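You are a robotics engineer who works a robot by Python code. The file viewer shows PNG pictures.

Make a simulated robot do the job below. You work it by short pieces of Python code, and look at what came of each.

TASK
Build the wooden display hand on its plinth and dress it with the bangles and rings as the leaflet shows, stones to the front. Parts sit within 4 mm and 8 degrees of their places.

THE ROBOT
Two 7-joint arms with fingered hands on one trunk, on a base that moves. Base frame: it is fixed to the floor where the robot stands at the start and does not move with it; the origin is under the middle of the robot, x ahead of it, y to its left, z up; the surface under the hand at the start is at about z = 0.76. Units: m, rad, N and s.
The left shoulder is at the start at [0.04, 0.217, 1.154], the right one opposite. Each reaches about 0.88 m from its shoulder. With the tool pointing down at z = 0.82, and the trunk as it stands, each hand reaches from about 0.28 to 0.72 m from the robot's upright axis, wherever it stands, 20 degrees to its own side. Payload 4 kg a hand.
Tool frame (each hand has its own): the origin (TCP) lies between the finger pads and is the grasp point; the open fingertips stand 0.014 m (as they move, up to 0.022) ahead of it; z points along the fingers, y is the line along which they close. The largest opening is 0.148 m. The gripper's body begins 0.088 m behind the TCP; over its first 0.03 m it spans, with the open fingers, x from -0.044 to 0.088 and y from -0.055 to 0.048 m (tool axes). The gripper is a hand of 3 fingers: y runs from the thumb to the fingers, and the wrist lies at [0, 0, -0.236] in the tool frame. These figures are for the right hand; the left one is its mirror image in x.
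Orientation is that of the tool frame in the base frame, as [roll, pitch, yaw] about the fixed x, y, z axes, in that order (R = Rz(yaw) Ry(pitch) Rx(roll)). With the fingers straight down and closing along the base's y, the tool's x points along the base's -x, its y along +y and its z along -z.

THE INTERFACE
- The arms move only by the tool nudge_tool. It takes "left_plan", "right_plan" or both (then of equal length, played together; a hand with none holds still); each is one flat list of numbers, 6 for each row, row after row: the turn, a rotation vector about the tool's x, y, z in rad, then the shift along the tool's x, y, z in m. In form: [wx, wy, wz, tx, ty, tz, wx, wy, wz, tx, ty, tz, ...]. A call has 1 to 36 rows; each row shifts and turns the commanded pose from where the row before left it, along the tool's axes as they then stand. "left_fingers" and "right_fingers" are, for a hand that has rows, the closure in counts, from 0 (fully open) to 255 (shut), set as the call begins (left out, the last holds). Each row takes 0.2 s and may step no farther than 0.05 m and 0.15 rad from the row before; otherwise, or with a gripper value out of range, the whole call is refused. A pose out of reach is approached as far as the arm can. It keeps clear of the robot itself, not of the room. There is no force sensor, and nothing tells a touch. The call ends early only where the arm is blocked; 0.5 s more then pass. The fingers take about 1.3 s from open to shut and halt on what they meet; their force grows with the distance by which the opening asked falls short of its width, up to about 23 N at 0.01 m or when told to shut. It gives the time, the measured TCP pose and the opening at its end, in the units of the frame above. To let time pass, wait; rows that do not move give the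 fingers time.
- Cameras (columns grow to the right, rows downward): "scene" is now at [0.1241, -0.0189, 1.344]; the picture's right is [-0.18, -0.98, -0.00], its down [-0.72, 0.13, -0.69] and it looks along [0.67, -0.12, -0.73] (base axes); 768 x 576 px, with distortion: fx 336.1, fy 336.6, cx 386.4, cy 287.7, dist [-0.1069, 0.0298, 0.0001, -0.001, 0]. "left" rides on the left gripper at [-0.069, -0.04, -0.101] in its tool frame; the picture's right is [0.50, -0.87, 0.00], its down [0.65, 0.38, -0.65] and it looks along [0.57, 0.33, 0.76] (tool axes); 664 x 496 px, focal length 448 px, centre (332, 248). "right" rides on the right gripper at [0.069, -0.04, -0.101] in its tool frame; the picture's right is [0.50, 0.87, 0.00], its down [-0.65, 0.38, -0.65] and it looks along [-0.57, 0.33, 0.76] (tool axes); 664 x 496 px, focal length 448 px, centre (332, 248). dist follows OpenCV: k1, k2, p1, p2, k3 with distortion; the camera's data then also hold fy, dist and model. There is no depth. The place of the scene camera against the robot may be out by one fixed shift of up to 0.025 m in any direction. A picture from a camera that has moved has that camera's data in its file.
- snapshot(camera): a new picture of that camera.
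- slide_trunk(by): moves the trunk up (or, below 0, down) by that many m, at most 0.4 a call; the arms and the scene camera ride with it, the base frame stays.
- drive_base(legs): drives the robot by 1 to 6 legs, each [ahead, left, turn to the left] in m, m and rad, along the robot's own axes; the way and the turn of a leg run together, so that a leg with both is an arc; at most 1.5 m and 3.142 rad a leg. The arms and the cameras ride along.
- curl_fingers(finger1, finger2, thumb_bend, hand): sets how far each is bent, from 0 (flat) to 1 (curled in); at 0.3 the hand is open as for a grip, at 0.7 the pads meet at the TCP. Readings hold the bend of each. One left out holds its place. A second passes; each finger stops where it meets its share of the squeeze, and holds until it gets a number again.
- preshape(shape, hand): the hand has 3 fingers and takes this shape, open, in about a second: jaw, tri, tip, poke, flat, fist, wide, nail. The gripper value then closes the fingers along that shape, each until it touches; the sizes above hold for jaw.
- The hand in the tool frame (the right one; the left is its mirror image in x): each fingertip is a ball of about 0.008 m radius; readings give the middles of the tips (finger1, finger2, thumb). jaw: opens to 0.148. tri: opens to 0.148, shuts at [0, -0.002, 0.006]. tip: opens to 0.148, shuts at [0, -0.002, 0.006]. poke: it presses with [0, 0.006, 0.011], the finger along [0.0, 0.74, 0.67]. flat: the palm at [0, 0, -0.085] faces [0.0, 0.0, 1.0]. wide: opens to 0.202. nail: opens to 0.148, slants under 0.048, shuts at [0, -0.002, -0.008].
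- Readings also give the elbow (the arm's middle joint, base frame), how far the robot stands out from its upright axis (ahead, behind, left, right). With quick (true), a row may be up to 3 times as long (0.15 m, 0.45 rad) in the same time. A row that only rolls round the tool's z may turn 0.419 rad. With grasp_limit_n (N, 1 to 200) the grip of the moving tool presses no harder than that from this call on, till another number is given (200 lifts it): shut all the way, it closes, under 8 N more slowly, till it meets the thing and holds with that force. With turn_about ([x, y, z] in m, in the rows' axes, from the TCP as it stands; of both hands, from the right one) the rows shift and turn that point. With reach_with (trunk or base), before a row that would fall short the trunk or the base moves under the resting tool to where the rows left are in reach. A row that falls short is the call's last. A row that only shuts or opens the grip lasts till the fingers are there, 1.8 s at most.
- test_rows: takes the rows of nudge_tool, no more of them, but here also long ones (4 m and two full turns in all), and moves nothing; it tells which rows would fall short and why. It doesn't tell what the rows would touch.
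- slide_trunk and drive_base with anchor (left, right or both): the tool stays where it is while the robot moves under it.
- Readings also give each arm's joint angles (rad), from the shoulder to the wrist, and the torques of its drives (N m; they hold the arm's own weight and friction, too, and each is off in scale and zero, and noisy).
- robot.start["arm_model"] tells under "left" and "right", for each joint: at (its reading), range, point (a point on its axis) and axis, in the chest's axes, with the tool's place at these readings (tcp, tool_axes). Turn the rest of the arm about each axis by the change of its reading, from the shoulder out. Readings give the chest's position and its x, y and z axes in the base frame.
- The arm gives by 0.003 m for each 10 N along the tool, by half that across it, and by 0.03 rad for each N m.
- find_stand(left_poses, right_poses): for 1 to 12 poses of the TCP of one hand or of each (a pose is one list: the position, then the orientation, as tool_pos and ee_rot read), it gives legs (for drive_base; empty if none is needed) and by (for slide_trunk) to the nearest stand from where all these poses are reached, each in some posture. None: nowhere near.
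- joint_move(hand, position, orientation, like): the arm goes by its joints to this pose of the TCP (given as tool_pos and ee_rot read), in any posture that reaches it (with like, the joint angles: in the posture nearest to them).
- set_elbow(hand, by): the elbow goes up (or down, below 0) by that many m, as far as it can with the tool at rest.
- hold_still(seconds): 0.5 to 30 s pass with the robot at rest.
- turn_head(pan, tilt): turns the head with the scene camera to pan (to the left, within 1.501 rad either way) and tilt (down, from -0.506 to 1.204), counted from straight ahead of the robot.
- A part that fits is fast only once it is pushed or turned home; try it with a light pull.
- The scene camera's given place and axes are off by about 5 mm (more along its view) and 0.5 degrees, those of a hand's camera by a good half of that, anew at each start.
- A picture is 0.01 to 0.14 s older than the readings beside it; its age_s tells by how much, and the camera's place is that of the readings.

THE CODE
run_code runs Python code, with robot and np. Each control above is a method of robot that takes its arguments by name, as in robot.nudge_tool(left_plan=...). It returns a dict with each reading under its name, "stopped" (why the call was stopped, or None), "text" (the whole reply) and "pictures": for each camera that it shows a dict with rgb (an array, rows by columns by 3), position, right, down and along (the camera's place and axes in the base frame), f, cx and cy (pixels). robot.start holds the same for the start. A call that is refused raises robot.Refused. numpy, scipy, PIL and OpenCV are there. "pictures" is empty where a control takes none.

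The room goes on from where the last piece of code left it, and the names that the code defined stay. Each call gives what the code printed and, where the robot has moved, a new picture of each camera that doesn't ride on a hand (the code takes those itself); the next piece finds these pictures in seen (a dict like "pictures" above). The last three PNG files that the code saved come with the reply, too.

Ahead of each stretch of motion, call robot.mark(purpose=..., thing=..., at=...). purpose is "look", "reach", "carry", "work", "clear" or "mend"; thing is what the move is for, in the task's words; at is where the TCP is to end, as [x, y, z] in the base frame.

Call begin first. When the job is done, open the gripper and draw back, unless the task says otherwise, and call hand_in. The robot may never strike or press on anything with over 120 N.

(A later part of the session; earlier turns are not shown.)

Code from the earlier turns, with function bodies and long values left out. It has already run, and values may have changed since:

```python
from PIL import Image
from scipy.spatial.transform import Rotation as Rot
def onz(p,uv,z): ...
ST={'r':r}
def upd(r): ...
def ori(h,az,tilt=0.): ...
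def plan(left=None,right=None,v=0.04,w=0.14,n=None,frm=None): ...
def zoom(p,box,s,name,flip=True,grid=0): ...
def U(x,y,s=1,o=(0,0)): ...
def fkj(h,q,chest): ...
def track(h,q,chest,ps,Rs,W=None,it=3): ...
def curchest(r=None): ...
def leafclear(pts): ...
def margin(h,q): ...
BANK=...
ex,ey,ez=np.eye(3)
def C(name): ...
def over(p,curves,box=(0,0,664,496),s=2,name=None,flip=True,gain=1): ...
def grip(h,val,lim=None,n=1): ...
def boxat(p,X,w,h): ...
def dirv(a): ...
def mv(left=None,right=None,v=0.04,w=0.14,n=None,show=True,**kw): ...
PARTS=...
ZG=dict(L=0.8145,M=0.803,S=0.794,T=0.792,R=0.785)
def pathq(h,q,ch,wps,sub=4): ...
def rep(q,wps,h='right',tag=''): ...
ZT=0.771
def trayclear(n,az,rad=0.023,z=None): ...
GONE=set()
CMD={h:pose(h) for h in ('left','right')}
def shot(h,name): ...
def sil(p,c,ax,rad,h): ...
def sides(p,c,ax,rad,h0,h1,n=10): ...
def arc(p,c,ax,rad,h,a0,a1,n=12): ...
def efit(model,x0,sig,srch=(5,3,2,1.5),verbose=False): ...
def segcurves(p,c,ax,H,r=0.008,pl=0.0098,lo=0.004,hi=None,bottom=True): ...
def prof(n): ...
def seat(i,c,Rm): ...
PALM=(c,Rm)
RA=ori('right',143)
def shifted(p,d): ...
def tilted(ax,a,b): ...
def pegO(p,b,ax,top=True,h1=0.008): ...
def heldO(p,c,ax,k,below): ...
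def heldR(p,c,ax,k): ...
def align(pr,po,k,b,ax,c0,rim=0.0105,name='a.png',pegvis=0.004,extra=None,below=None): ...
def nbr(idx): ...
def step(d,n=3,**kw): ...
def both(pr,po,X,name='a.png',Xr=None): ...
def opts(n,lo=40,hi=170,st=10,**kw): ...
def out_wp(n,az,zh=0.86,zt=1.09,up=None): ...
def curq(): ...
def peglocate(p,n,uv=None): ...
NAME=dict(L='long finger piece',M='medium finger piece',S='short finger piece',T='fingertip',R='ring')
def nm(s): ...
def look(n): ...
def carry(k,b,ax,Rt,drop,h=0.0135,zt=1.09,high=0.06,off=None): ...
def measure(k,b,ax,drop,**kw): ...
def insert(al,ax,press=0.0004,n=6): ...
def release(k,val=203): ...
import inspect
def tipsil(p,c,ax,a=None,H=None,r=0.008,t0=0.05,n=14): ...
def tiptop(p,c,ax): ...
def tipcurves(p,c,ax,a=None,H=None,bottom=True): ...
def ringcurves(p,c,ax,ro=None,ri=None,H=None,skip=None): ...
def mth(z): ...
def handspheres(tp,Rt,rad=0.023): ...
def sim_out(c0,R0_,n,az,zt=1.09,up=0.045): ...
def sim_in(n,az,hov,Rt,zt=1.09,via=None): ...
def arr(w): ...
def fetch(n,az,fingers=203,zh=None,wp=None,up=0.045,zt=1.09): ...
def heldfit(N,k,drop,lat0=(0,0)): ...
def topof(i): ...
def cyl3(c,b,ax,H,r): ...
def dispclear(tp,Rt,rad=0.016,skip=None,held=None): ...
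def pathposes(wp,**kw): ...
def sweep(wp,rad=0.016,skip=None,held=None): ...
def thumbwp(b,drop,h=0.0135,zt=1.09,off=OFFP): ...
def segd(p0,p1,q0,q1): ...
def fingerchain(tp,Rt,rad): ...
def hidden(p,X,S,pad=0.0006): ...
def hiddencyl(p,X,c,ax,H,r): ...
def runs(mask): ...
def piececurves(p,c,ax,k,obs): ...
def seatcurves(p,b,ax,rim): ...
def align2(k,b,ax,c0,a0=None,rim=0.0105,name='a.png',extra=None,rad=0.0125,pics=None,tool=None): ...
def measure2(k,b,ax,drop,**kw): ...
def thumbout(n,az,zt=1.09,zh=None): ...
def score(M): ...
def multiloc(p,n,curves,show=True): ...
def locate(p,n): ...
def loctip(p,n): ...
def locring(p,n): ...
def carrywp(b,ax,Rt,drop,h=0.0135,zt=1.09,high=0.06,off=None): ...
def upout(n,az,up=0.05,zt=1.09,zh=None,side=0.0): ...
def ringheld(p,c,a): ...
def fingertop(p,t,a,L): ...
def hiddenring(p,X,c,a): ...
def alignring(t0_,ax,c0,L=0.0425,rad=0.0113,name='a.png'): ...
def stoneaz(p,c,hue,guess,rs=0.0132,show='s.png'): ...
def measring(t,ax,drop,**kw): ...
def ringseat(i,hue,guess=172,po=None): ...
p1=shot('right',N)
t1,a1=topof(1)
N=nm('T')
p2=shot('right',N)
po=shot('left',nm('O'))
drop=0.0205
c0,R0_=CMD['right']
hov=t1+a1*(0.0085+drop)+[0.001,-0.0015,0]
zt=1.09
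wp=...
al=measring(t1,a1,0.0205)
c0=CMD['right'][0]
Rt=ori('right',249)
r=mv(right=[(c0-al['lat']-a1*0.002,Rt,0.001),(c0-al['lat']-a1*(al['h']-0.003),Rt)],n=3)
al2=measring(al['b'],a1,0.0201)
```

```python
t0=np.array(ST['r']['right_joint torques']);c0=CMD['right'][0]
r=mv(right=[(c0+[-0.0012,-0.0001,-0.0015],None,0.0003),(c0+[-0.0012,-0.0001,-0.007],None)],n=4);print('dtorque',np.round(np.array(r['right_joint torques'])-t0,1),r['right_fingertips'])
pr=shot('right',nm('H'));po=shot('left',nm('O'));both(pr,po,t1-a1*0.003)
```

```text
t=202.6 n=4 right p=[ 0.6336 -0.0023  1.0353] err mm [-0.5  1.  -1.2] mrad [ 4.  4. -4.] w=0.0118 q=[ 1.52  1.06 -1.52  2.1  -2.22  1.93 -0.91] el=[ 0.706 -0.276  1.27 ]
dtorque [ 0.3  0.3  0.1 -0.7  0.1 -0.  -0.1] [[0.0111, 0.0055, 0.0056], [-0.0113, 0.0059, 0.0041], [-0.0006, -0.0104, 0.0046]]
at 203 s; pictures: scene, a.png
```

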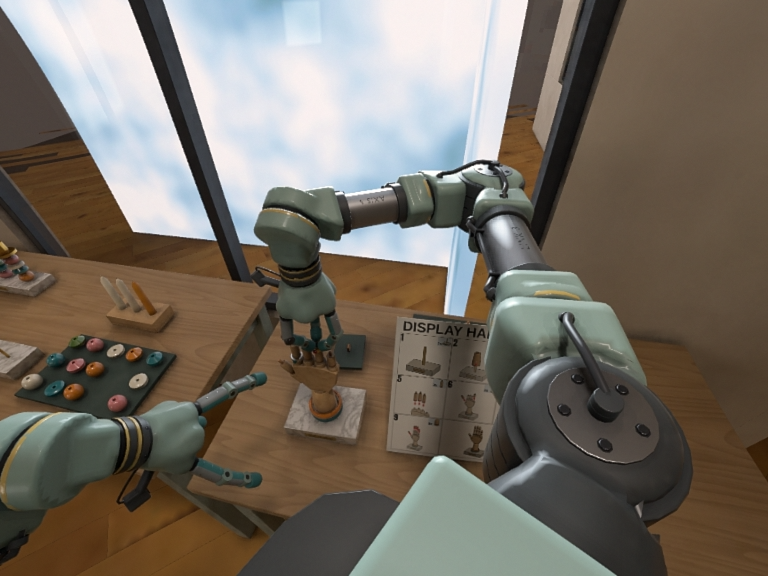

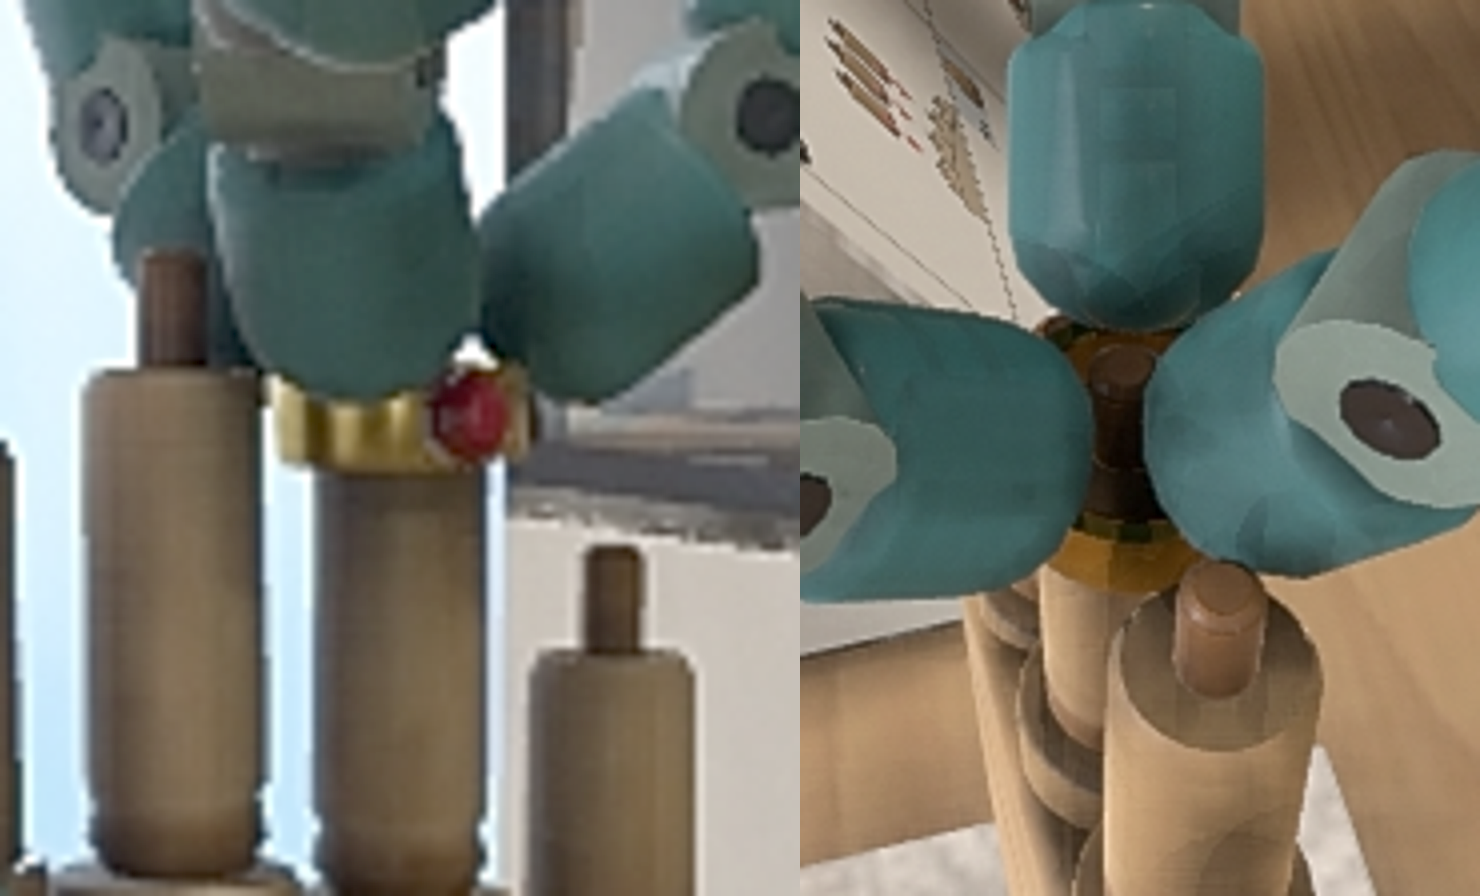

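```python
r=release('R',215)
pr=shot('right',nm('H'));po=shot('left',nm('O'));b1,_=seat(1,*PALM);both(pr,po,b1+a1*0.022)
over(po,[],boxat(po,seat(2,*PALM)[0],100,44),16,'s.png',gain=1.4);0
```

```text
t 203.4 None right p [0.6346, -0.0029, 1.0352] w 0.0232 [[0.0172, 0.0106, 0.0049], [-0.0155, 0.0096, 0.0065], [-0.0006, -0.0185, 0.0062]]
at 203 s; pictures: scene, a.png, s.png
```

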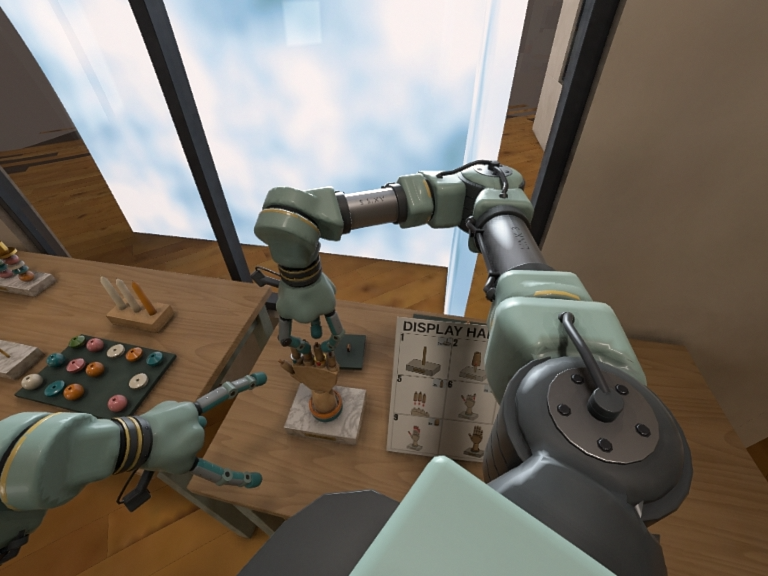

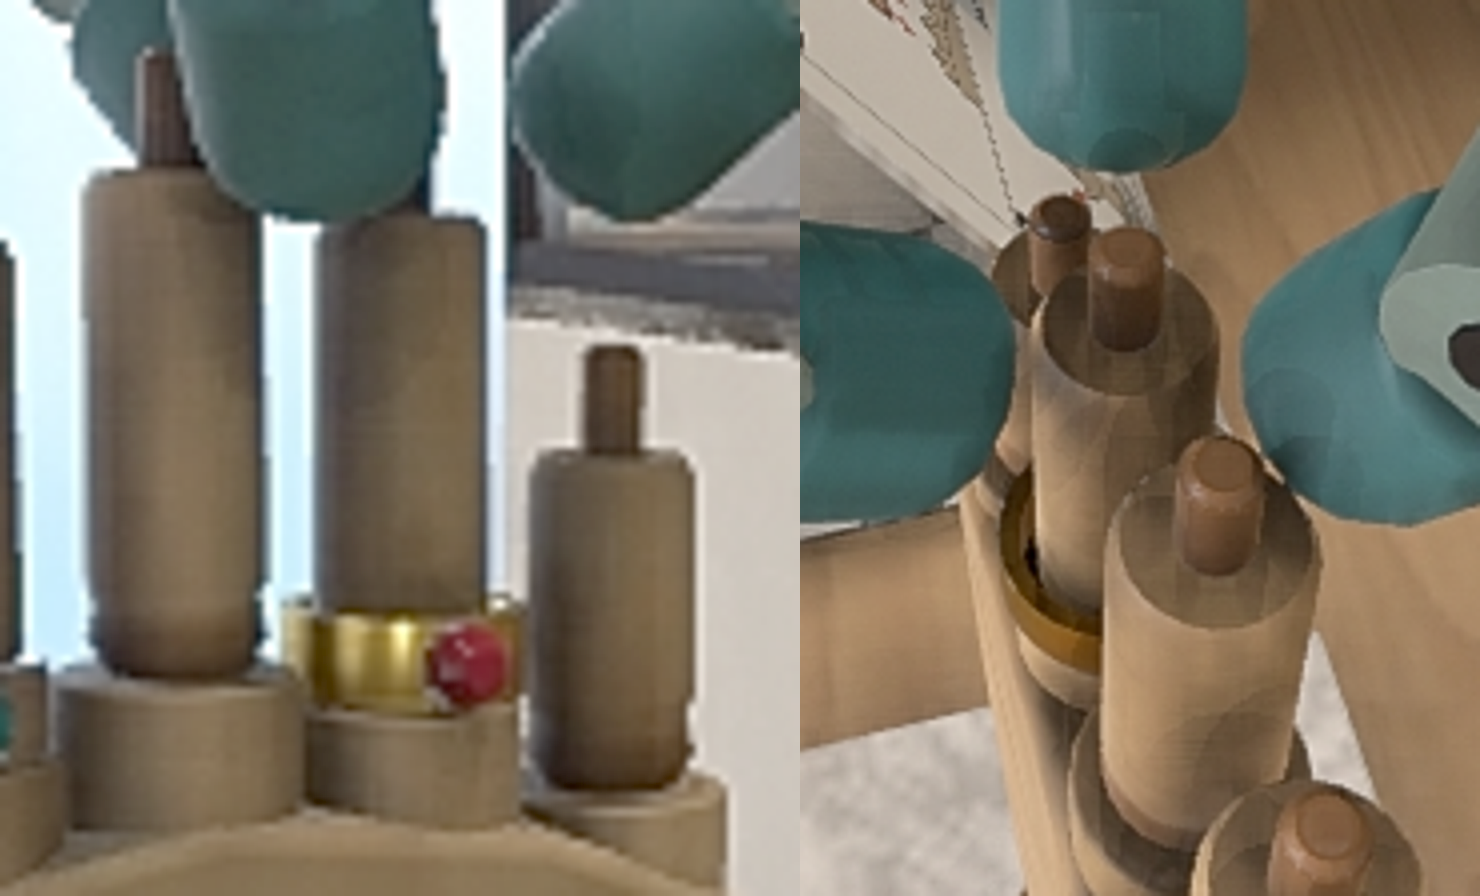

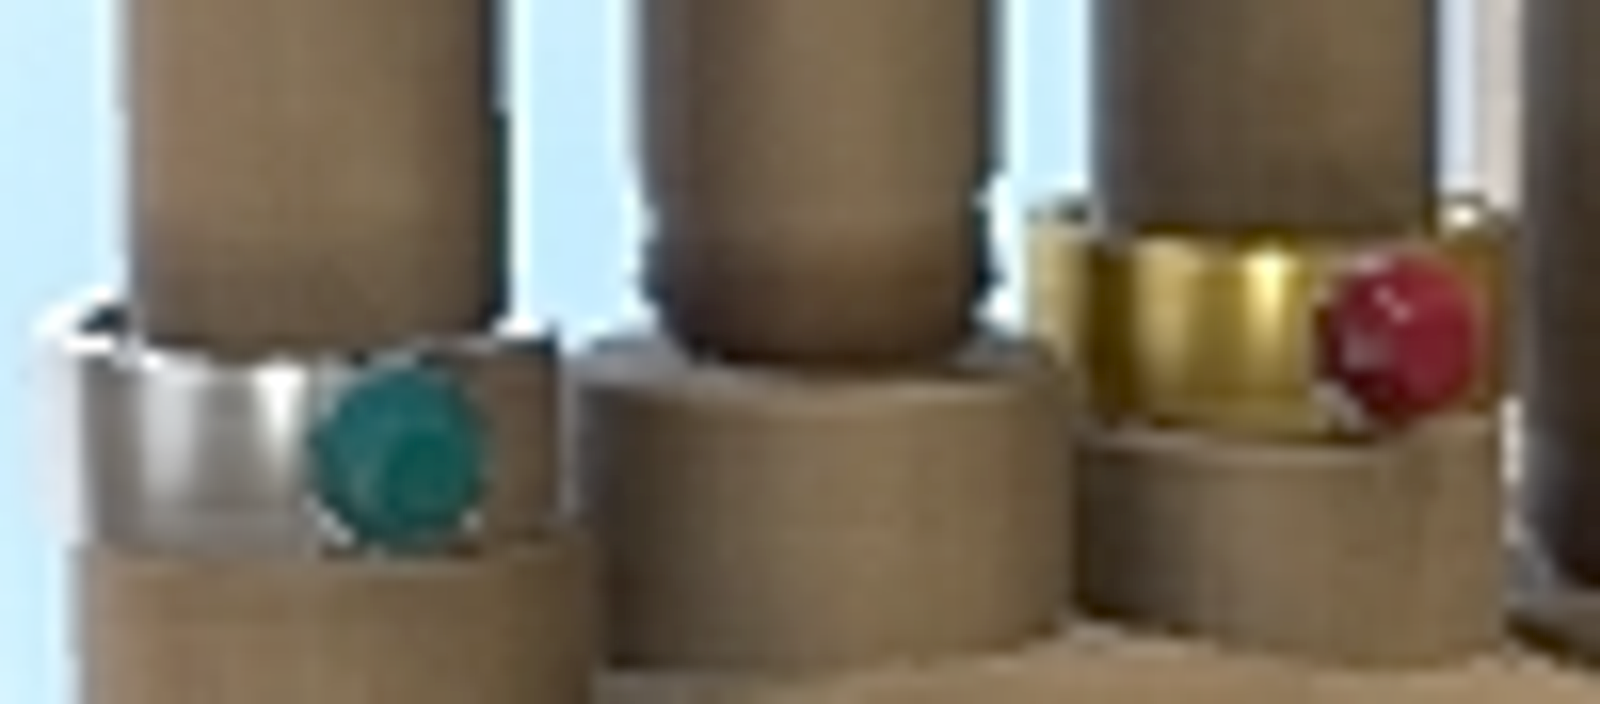

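```python
shifted(pr,0);b0,a0=seat(0,*PALM);b2,_=seat(2,*PALM)
def mr(z):
    c=b1+z[:3]+z[6:9];q=dict(pr);q['position']=pr['position']+z[3:6];s=z[6:9]
    o=sides(po,c,a1,0.011,0.003,0.007,5)+[arc(po,c,a1,0.011,0,-50,10,8),arc(po,c,a1,0.011,0.008,-70,10,8)]+sides(po,b1+s,a1,0.0078,0.012,0.035,8)+sides(po,b2+s,a1,0.0078,0.012,0.035,8)+sides(po,b0+s,a1,0.0078,0.02,0.028,5)
    rr=[arc(q,c,a1,0.011,0.008,-110,-20,12),arc(q,c,a1,0.0088,0.008,-100,-20,12),arc(q,c,a1,0.011,0.0,-70,-20,8),sides(q,b1+s,a1,0.0078,0.01,0.04,10)[0],sides(q,b1+s,a1,0.0078,0.01,0.04,10)[1][5:],arc(q,b1+s,a1,0.0071,0.0425,-180,180,24),arc(q,b2+s,a1,0.0071,0.0425,-150,150,24)]+sides(q,b2+s,a1,0.0078,0.02,0.04,8)
    return [(po,cv) for cv in o]+[(q,cv) for cv in rr]
z,e=efit(mr,[0,0,0,0.002,0,0.0015,0,0,0],[0.001,0.001,0.0006]+[0.0012]*3+[0.001]*3,srch=(4,2.5,1.5),verbose=True)
print('ring toward little finger %.2f mm'%(z[:3]@dirv(263)*1000))
M=mr(z);q=M[-1][0]
i1=over(po,[(cv,1) for p_,cv in M if p_ is po],boxat(po,b1+a1*0.012,80,80),10,gain=1.5);i2=over(q,[(cv,1) for p_,cv in M if p_ is not po],boxat(q,b1+a1*0.02,133,133),6,gain=1.2)
Image.fromarray(np.hstack([i1[:798],i2[:798]])).save('a.png')
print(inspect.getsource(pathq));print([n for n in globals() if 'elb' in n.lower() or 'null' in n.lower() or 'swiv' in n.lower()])
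```

```text
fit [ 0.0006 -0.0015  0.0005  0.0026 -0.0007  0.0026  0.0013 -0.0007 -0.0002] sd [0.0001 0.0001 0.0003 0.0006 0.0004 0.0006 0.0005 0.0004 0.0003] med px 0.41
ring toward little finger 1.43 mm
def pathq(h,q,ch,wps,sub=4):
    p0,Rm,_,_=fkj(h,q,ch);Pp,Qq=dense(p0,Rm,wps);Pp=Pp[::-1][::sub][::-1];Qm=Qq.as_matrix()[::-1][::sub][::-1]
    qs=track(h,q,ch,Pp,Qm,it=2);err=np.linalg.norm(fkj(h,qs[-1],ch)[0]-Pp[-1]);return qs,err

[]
at 203 s; pictures: a.png
```

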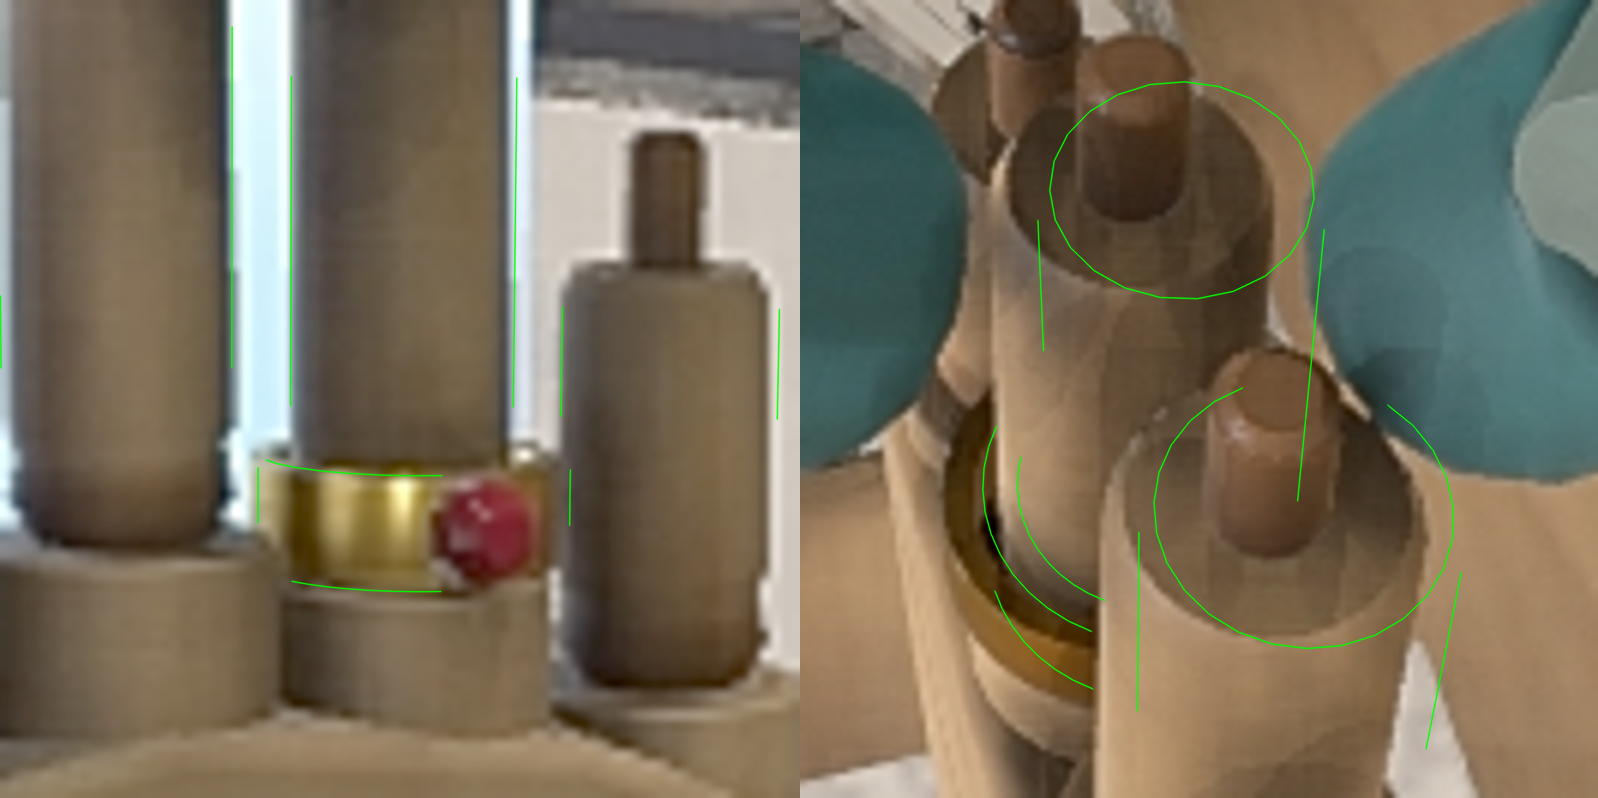

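```python
def mr2(z):
    M=mr(z);return [M[0]]+M[2:]
z,e=efit(mr2,[0.0008,-0.0005,0.0005,0.0003,0.0002,0.0022,0.0013,-0.0007,0],[0.001,0.001,0.0006]+[0.0012]*3+[0.001]*3,srch=(2.5,1.5,1.5),verbose=True)
print('ring toward little finger %.2f mm'%(z[:3]@dirv(263)*1000))
M=mr2(z);q=M[-1][0]
i1=over(po,[(cv,1) for p_,cv in M if p_ is po],boxat(po,b1+a1*0.012,80,80),10,gain=1.5);i2=over(q,[(cv,1) for p_,cv in M if p_ is not po],boxat(q,b1+a1*0.02,133,133),6,gain=1.2)
Image.fromarray(np.hstack([i1[:798],i2[:798]])).save('a.png')
```

```text
fit [ 0.0012 -0.0015 -0.0007  0.0014 -0.0008  0.0022  0.0021 -0.0013  0.0007] sd [0.0001 0.0002 0.0004 0.0006 0.0004 0.0005 0.0005 0.0004 0.0004] med px 0.39
ring toward little finger 1.35 mm
at 203 s; pictures: a.png
```

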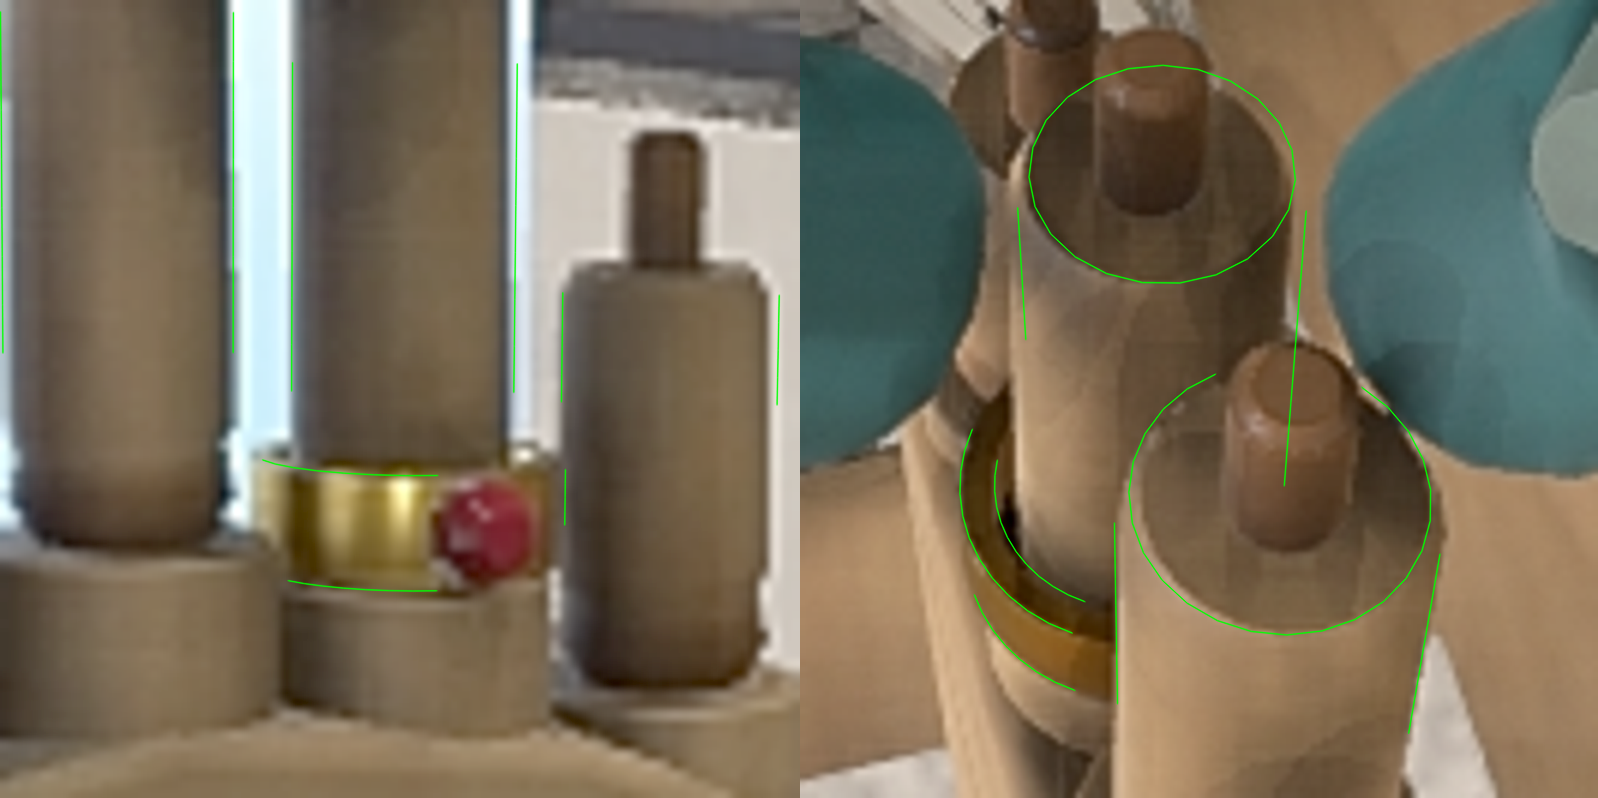

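```python
def withelbow(q,dz,h='right'):
    ch=curchest();p0,R0,pts,J=fkj(h,q,ch);zt=pts[3][2]+dz;q=np.array(q,float)
    for it in range(200):
        p,Rm,pts,J=fkj(h,q,ch);ns=np.linalg.svd(J)[2][-1];g=(fkj(h,q+1e-4*ns,ch)[2][3][2]-pts[3][2])/1e-4;e=zt-pts[3][2]
        if abs(e)<2e-4: break
        q=q+ns*np.clip(e/g,-0.03,0.03);q=track(h,q,ch,[p0],[R0])[-1]
    return q
def quiet(q,wps):
    ch=curchest();qs,e=pathq('right',q,ch,arr(wps),sub=2);P=[fkj('right',a,ch)[2] for a in qs[::2]]+[fkj('right',qs[-1],ch)[2]]
    return qs[-1],min(leafclear(a) for a in P),np.min([margin('right',a) for a in qs]),P[-1][3][2]
c0,R0_=CMD['right']
for dz in (-0.02,-0.04,-0.06,-0.08,-0.10):
    q=withelbow(curq(),dz);s='dz %.2f '%dz
    for n in ('gold','short','med2','med1','tipC','tipB','tipA'):
        x,y,k=PARTS[n];Ra=ori('right',140)
        _,lf,mg,ez_=quiet(q,[([c0[0],c0[1],1.09],R0_),([x,y,1.09],Ra),([x,y,ZG[k]],Ra)]);s+='%s %.3f/%.2f  '%(n,lf,mg)
    print(s)
```

```text
dz -0.02 gold 0.090/-0.32  short 0.137/0.05  med2 0.144/0.22  med1 0.126/0.18  tipC 0.093/0.13  tipB 0.095/0.41  tipA 0.104/0.41  
dz -0.04 gold 0.108/-0.25  short 0.135/0.32  med2 0.142/0.41  med1 0.125/0.41  tipC 0.092/0.38  tipB 0.095/0.41  tipA 0.101/0.41  
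dz -0.06 gold 0.109/0.17  short 0.133/0.37  med2 0.139/0.37  med1 0.124/0.37  tipC 0.092/0.37  tipB 0.094/0.37  tipA 0.098/0.37  
dz -0.08 gold 0.109/0.24  short 0.130/0.24  med2 0.136/0.24  med1 0.123/0.24  tipC 0.092/0.24  tipB 0.093/0.24  tipA 0.091/0.24  
dz -0.10 gold 0.003/-0.41  short 0.041/-0.26  med2 0.034/-0.27  med1 0.009/-0.36  tipC 0.004/-0.42  tipB 0.003/-0.38  tipA 0.002/-0.32
at 203 s; pictures: none, as the robot has not moved
```

```python
c0,R0_=CMD['right'];ch=curchest();x,y,k=PARTS['gold'];Ra=ori('right',113)
up1=np.array([c0[0]+0.01,c0[1]-0.012,1.10]);qa=quiet(curq(),[(c0+[0,0,0.03],R0_),(up1,R0_)])[0]
tgt=np.array([x+0.012,y+0.001,1.10])
qb=quiet(withelbow(curq(),-0.062),[(up1,R0_),(tgt,Ra)])[0];print(np.round(qa,2),np.round(qb,2))
for t in np.linspace(0,1,9):
    p_,Rm,pts,J=fkj('right',qa+(qb-qa)*t,ch);print('%.2f'%t,np.round(p_,3),'tilt %.0f'%np.degrees(np.arccos(-Rm[2,2])),'el',np.round(pts[3],3),'leaf %.3f'%leafclear(pts),'disp',dispclear(p_,Rm,0.026))
q=rep(qb,arr([([x,y,0.95],Ra),([x,y,0.793],Ra)]),tag='down');t0_,a0=topof(0)
q=rep(q,arr(sim_in('gold',113,t0_+[0,0,0.02],RA)),tag='little')
print(trayclear('gold',113,rad=0.027))
```

```text
[ 1.67  1.09 -1.51  2.06 -2.16  2.07 -1.05] [ 1.08  1.99 -1.19  1.51 -1.95  1.83  0.03]
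code133:6: RuntimeWarning: invalid value encountered in arccos
  p_,Rm,pts,J=fkj('right',qa+(qb-qa)*t,ch);print('%.2f'%t,np.round(p_,3),'tilt %.0f'%np.degrees(np.arccos(-Rm[2,2])),'el',np.round(pts[3],3),'leaf %.3f'%leafclear(pts),'disp',dispclear(p_,Rm,0.026))
0.00 [ 0.644 -0.015  1.1  ] tilt nan el [ 0.706 -0.286  1.302] leaf 0.278 disp (0.0531, 2)
0.12 [ 0.675 -0.046  1.085] tilt 4 el [ 0.7   -0.326  1.287] leaf 0.265 disp (0.0517, 1)
0.25 [ 0.705 -0.084  1.071] tilt 6 el [ 0.69  -0.365  1.279] leaf 0.257 disp (0.0793, 1)
0.38 [ 0.734 -0.129  1.06 ] tilt 8 el [ 0.675 -0.404  1.275] leaf 0.253 disp (0.1281, 0)
0.50 [ 0.76  -0.183  1.053] tilt 9 el [ 0.656 -0.44   1.278] leaf 0.257 disp (0.175, 0)
0.62 [ 0.781 -0.242  1.052] tilt 8 el [ 0.634 -0.473  1.287] leaf 0.265 disp (0.2249, 0)
0.75 [ 0.798 -0.307  1.058] tilt 7 el [ 0.609 -0.502  1.302] leaf 0.277 disp (0.2796, 0)
0.88 [ 0.809 -0.374  1.074] tilt 4 el [ 0.582 -0.526  1.322] leaf 0.295 disp (0.3391, 0)
1.00 [ 0.814 -0.443  1.1  ] tilt nan el [ 0.554 -0.544  1.347] leaf 0.320 disp (0.4029, 0)
down q [ 1.35  1.58 -2.44  1.25 -1.2   0.66  0.25] el [ 0.638 -0.466  1.254] leaf 0.109 marg [1.58 0.58 0.12 0.96 0.91 1.04 2.67] err 0.0000
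little q [ 1.09  1.06 -1.05  2.14 -2.5   2.22  0.74] el [ 0.697 -0.292  1.201] leaf 0.109 marg [1.58 0.55 0.12 0.32 0.36 0.48 2.26] err 0.0000
(np.float64(0.0099), 'med2')
at 203 s; pictures: none, as the robot has not moved
```

```python
NAME['R']='plain gold ring'
up1=np.array([c0[0]+0.015,c0[1]-0.015,1.115]);tgt=np.array([x+0.015,y+0.001,1.115])
qb=quiet(withelbow(curq(),-0.068),[(up1,R0_),(tgt,Ra)])[0]
q=rep(qb,arr([([x,y,0.95],Ra),([x,y,0.793],Ra)]),tag='down')
robot.mark(purpose="reach", thing=NAME['R'], at=[float(x),float(y),0.793])
r=mv(right=[(c0+[0,0,0.03],R0_,0.01),(up1,R0_)],right_fingers=190,n=4)
eul=Rot.from_matrix(Ra).as_euler('xyz')
r=upd(robot.joint_move(hand='right',position=[float(v) for v in tgt],orientation=[float(v) for v in eul],like=[float(v) for v in qb]))
CMD['right']=(tgt,Ra);print(r['stopped'],r['time_s'],r['right_tool_pos'],r['right_ee_rot'],np.round(eul,3),r['right_joint angles'],np.round(qb,2),r['right_elbow'],r['chest position'])
wp=[([x+0.001,y+0.0006,0.95],Ra,0.05),([x+0.001,y+0.0006,0.7975],Ra)];q=rep(curq(),arr(wp),tag='down')
```

```text
down q [ 1.43  1.58 -2.51  1.25 -1.2   0.66  0.25] el [ 0.638 -0.467  1.254] leaf 0.109 marg [1.51 0.59 0.05 0.96 0.86 0.96 2.67] err 0.0000
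t=204.9 n=4 right p=[ 0.6488 -0.0199  1.1136] err mm [-0.3 -1.6 -1.4] mrad [ 4.  4. -4.] w=0.0389 q=[ 1.71  1.11 -1.5   2.07 -2.14  2.11 -1.08] el=[ 0.705 -0.294  1.312]
None 207.4 [0.8191, -0.4433, 1.1135] [3.138, -0.001, -1.697] [-3.142  0.    -1.695] [1.112, 1.986, -1.141, 1.499, -2.019, 1.937, -0.028] [ 1.09  1.98 -1.14  1.49 -2.    1.9  -0.02] [0.5517, -0.5424, 1.344] [0.1493, -0.1534, 1.2768]
down q [ 1.49  1.61 -2.51  1.28 -1.31  0.72  0.29] el [ 0.633 -0.477  1.252] leaf 0.110 marg [1.47 0.58 0.06 0.95 0.84 0.93 2.66] err 0.0000
at 207 s; pictures: scene
```

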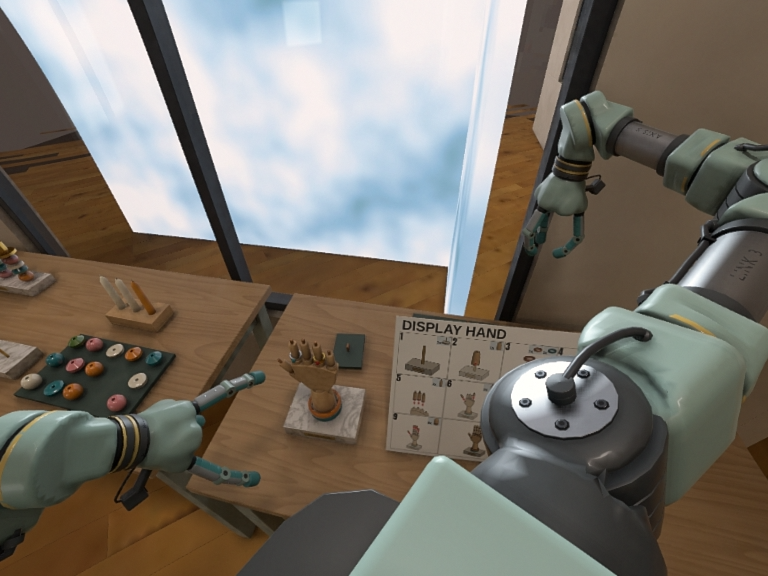

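```python
wp=arr([([x+0.012,y+0.0006,0.95],Ra),([x+0.001,y+0.0006,0.84],Ra),([x+0.001,y+0.0006,0.7975],Ra)]);wp=[wp[0]+(0.04,),wp[1]+(0.02,),wp[2]]
pl,n=plan(None,wp,0.04,0.14,None,frm=CMD);print(robot.test_rows(**pl)['text'][:400]);rep(curq(),wp)
r=mv(right=wp);d,tp=look('gold')
p=C(list(BANK)[-1]);zoom(p,(0,0,664,496),2,'f.png');0
```

```text
every row is in reach
right fingertips at the last pose, as now bent (base frame): [[0.786, -0.465, 0.791], [0.793, -0.419, 0.791], [0.83, -0.447, 0.791]]
 q [ 1.44  1.61 -2.47  1.28 -1.3   0.71  0.29] el [ 0.634 -0.476  1.253] leaf 0.110 marg [1.51 0.58 0.1  0.98 0.84 0.93 2.66] err 0.0000
t=210.8 n=11 right p=[ 0.8027 -0.4442  0.7981] err mm [-0.3 -0.8  0.6] mrad [-3.  1.  1.] w=0.0389 q=[ 1.34  1.62 -2.37  1.3  -1.31  0.7   0.3 ] el=[ 0.631 -0.476  1.257]
gold [ 0.8023 -0.443   0.0002] res 0.27 score 1.49
T77 part minus grip mm [-0.2  1.1] tcp z 0.7977
at 211 s; pictures: scene, r.png, f.png
```

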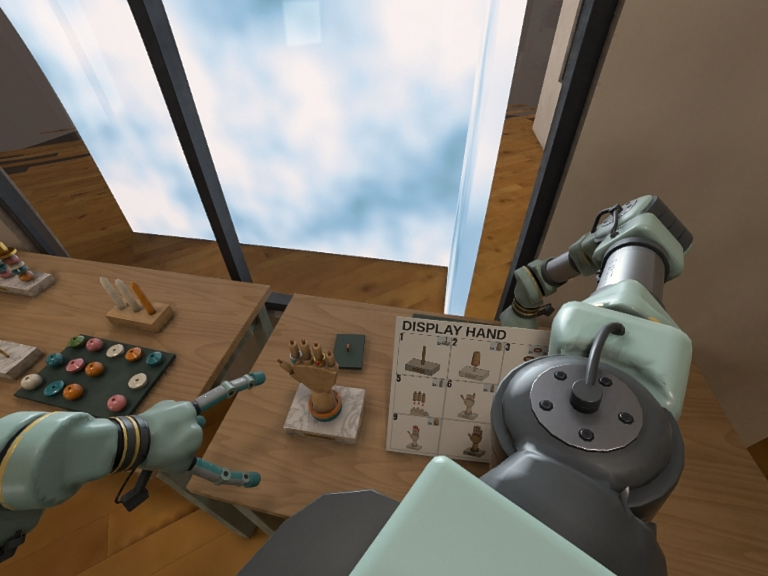

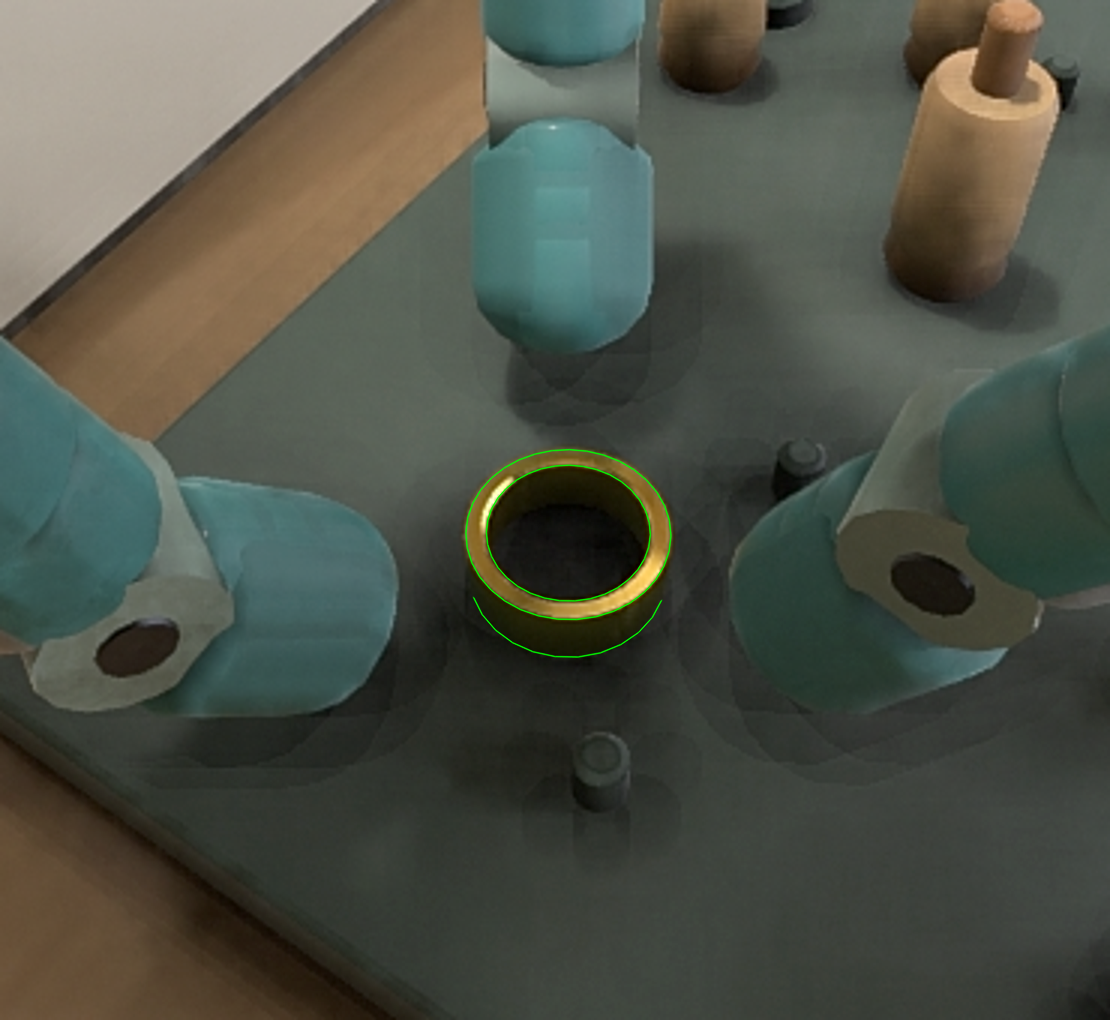

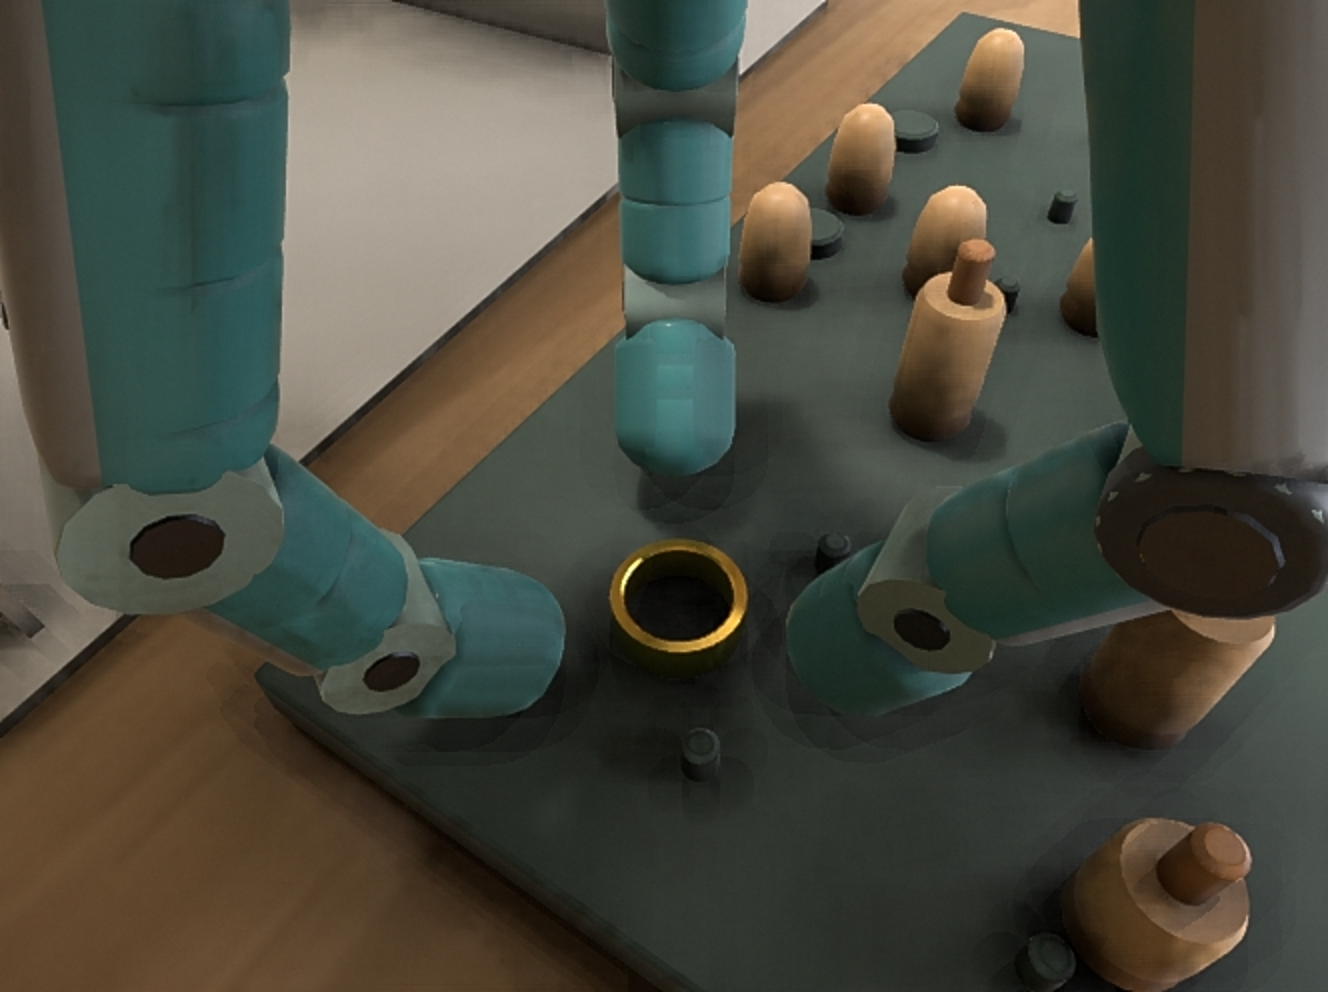

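```python
cvs=[]
for n in ['tipA','tipB','tipC']: print(PARTS[n]);z,cv=loctip(p,n);cvs+=cv
print(PARTS['med1']);z,cv=locate(p,'med1');cvs+=cv
X=onz(p,U(1222,850,2),ZT+0.022+0.0098);print('short top',X,PARTS['short'])
m=lambda z:[(p,cv) for cv in segcurves(p,np.array([z[0],z[1],ZT]),ez,z[2],lo=0.008)]
z,e=efit(m,[X[0],X[1],0.022],[0.003,0.003,0.002],srch=(8,4,2,1.5));print('short',z,e);cvs+=[cv for _,cv in m(z)];zs=z
print('peg by short',onz(p,U(1050,955,2),ZT+0.007),'peg by gold',onz(p,U(701,742,2),ZT+0.007))
over(p,[(c_,1) for c_ in cvs],(340,0,664,496),3,'f.png',gain=1.2)
r=step([0.0002,0.0002,-0.0056],n=2)
r=grip('right',255,8);N=nm('T');p1=shot('right',N)
GONE.add('gold');t0_,a0=topof(0)
robot.mark(purpose="carry", thing=NAME['R'], at=[float(v) for v in t0_+[0,0,0.015]])
r=step([0,0,0.015],n=3);print(r['right_fingertips'])
N=nm('T');p2=shot('right',N);print(N)
Image.fromarray(np.hstack([over(p1,[],(250,210,430,390),5,gain=1.4),over(p2,[],(250,210,430,390),5,gain=1.4)])).save('r.png')
```

```text
(0.8167, -0.2522, 'T')
tipA [ 0.818  -0.2507  0.0007] res 0.42 score 1.06
(0.7951, -0.3073, 'T')
tipB [ 0.7956 -0.3065  0.0007] res 0.27 score 1.14
(0.7868, -0.3523, 'T')
tipC [ 0.7872 -0.349   0.0007] res 0.46 score 1.10
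(0.8283, -0.3797, 'M')
med1 [ 0.8302 -0.3795  0.0012] res 0.25 score 1.31
short top [ 0.8735 -0.4661  0.8028] (0.8723, -0.463, 'S')
short [ 0.8743 -0.4649  0.0205] 0.4176970092985195
peg by short [ 0.8647 -0.4742  0.778 ] peg by gold [ 0.8148 -0.4649  0.778 ]
t=211.5 n=2 right p=[ 0.8033 -0.4426  0.7916] err mm [ 0.1  0.6 -0.3] mrad [-1.  1.  1.] w=0.0389 q=[ 1.33  1.6  -2.4   1.28 -1.26  0.67  0.28] el=[ 0.635 -0.47   1.256]
t 213.3 None right p [0.803, -0.4422, 0.7935] w 0.0156 [[0.0118, 0.0073, 0.0035], [-0.011, 0.0062, 0.0039], [-0.0002, -0.0104, 0.0039]]
t=214.3 n=3 right p=[ 0.803  -0.4435  0.8083] err mm [-0.2 -0.3  1.4] mrad [-3.  1. -0.] w=0.0150 q=[ 1.35  1.66 -2.32  1.32 -1.39  0.75  0.32] el=[ 0.622 -0.485  1.259]
[[0.0118, 0.0073, 0.0035], [-0.0112, 0.0049, 0.0043], [-0.0002, -0.0104, 0.0039]]
T79
at 214 s; pictures: scene, f.png, r.png
```

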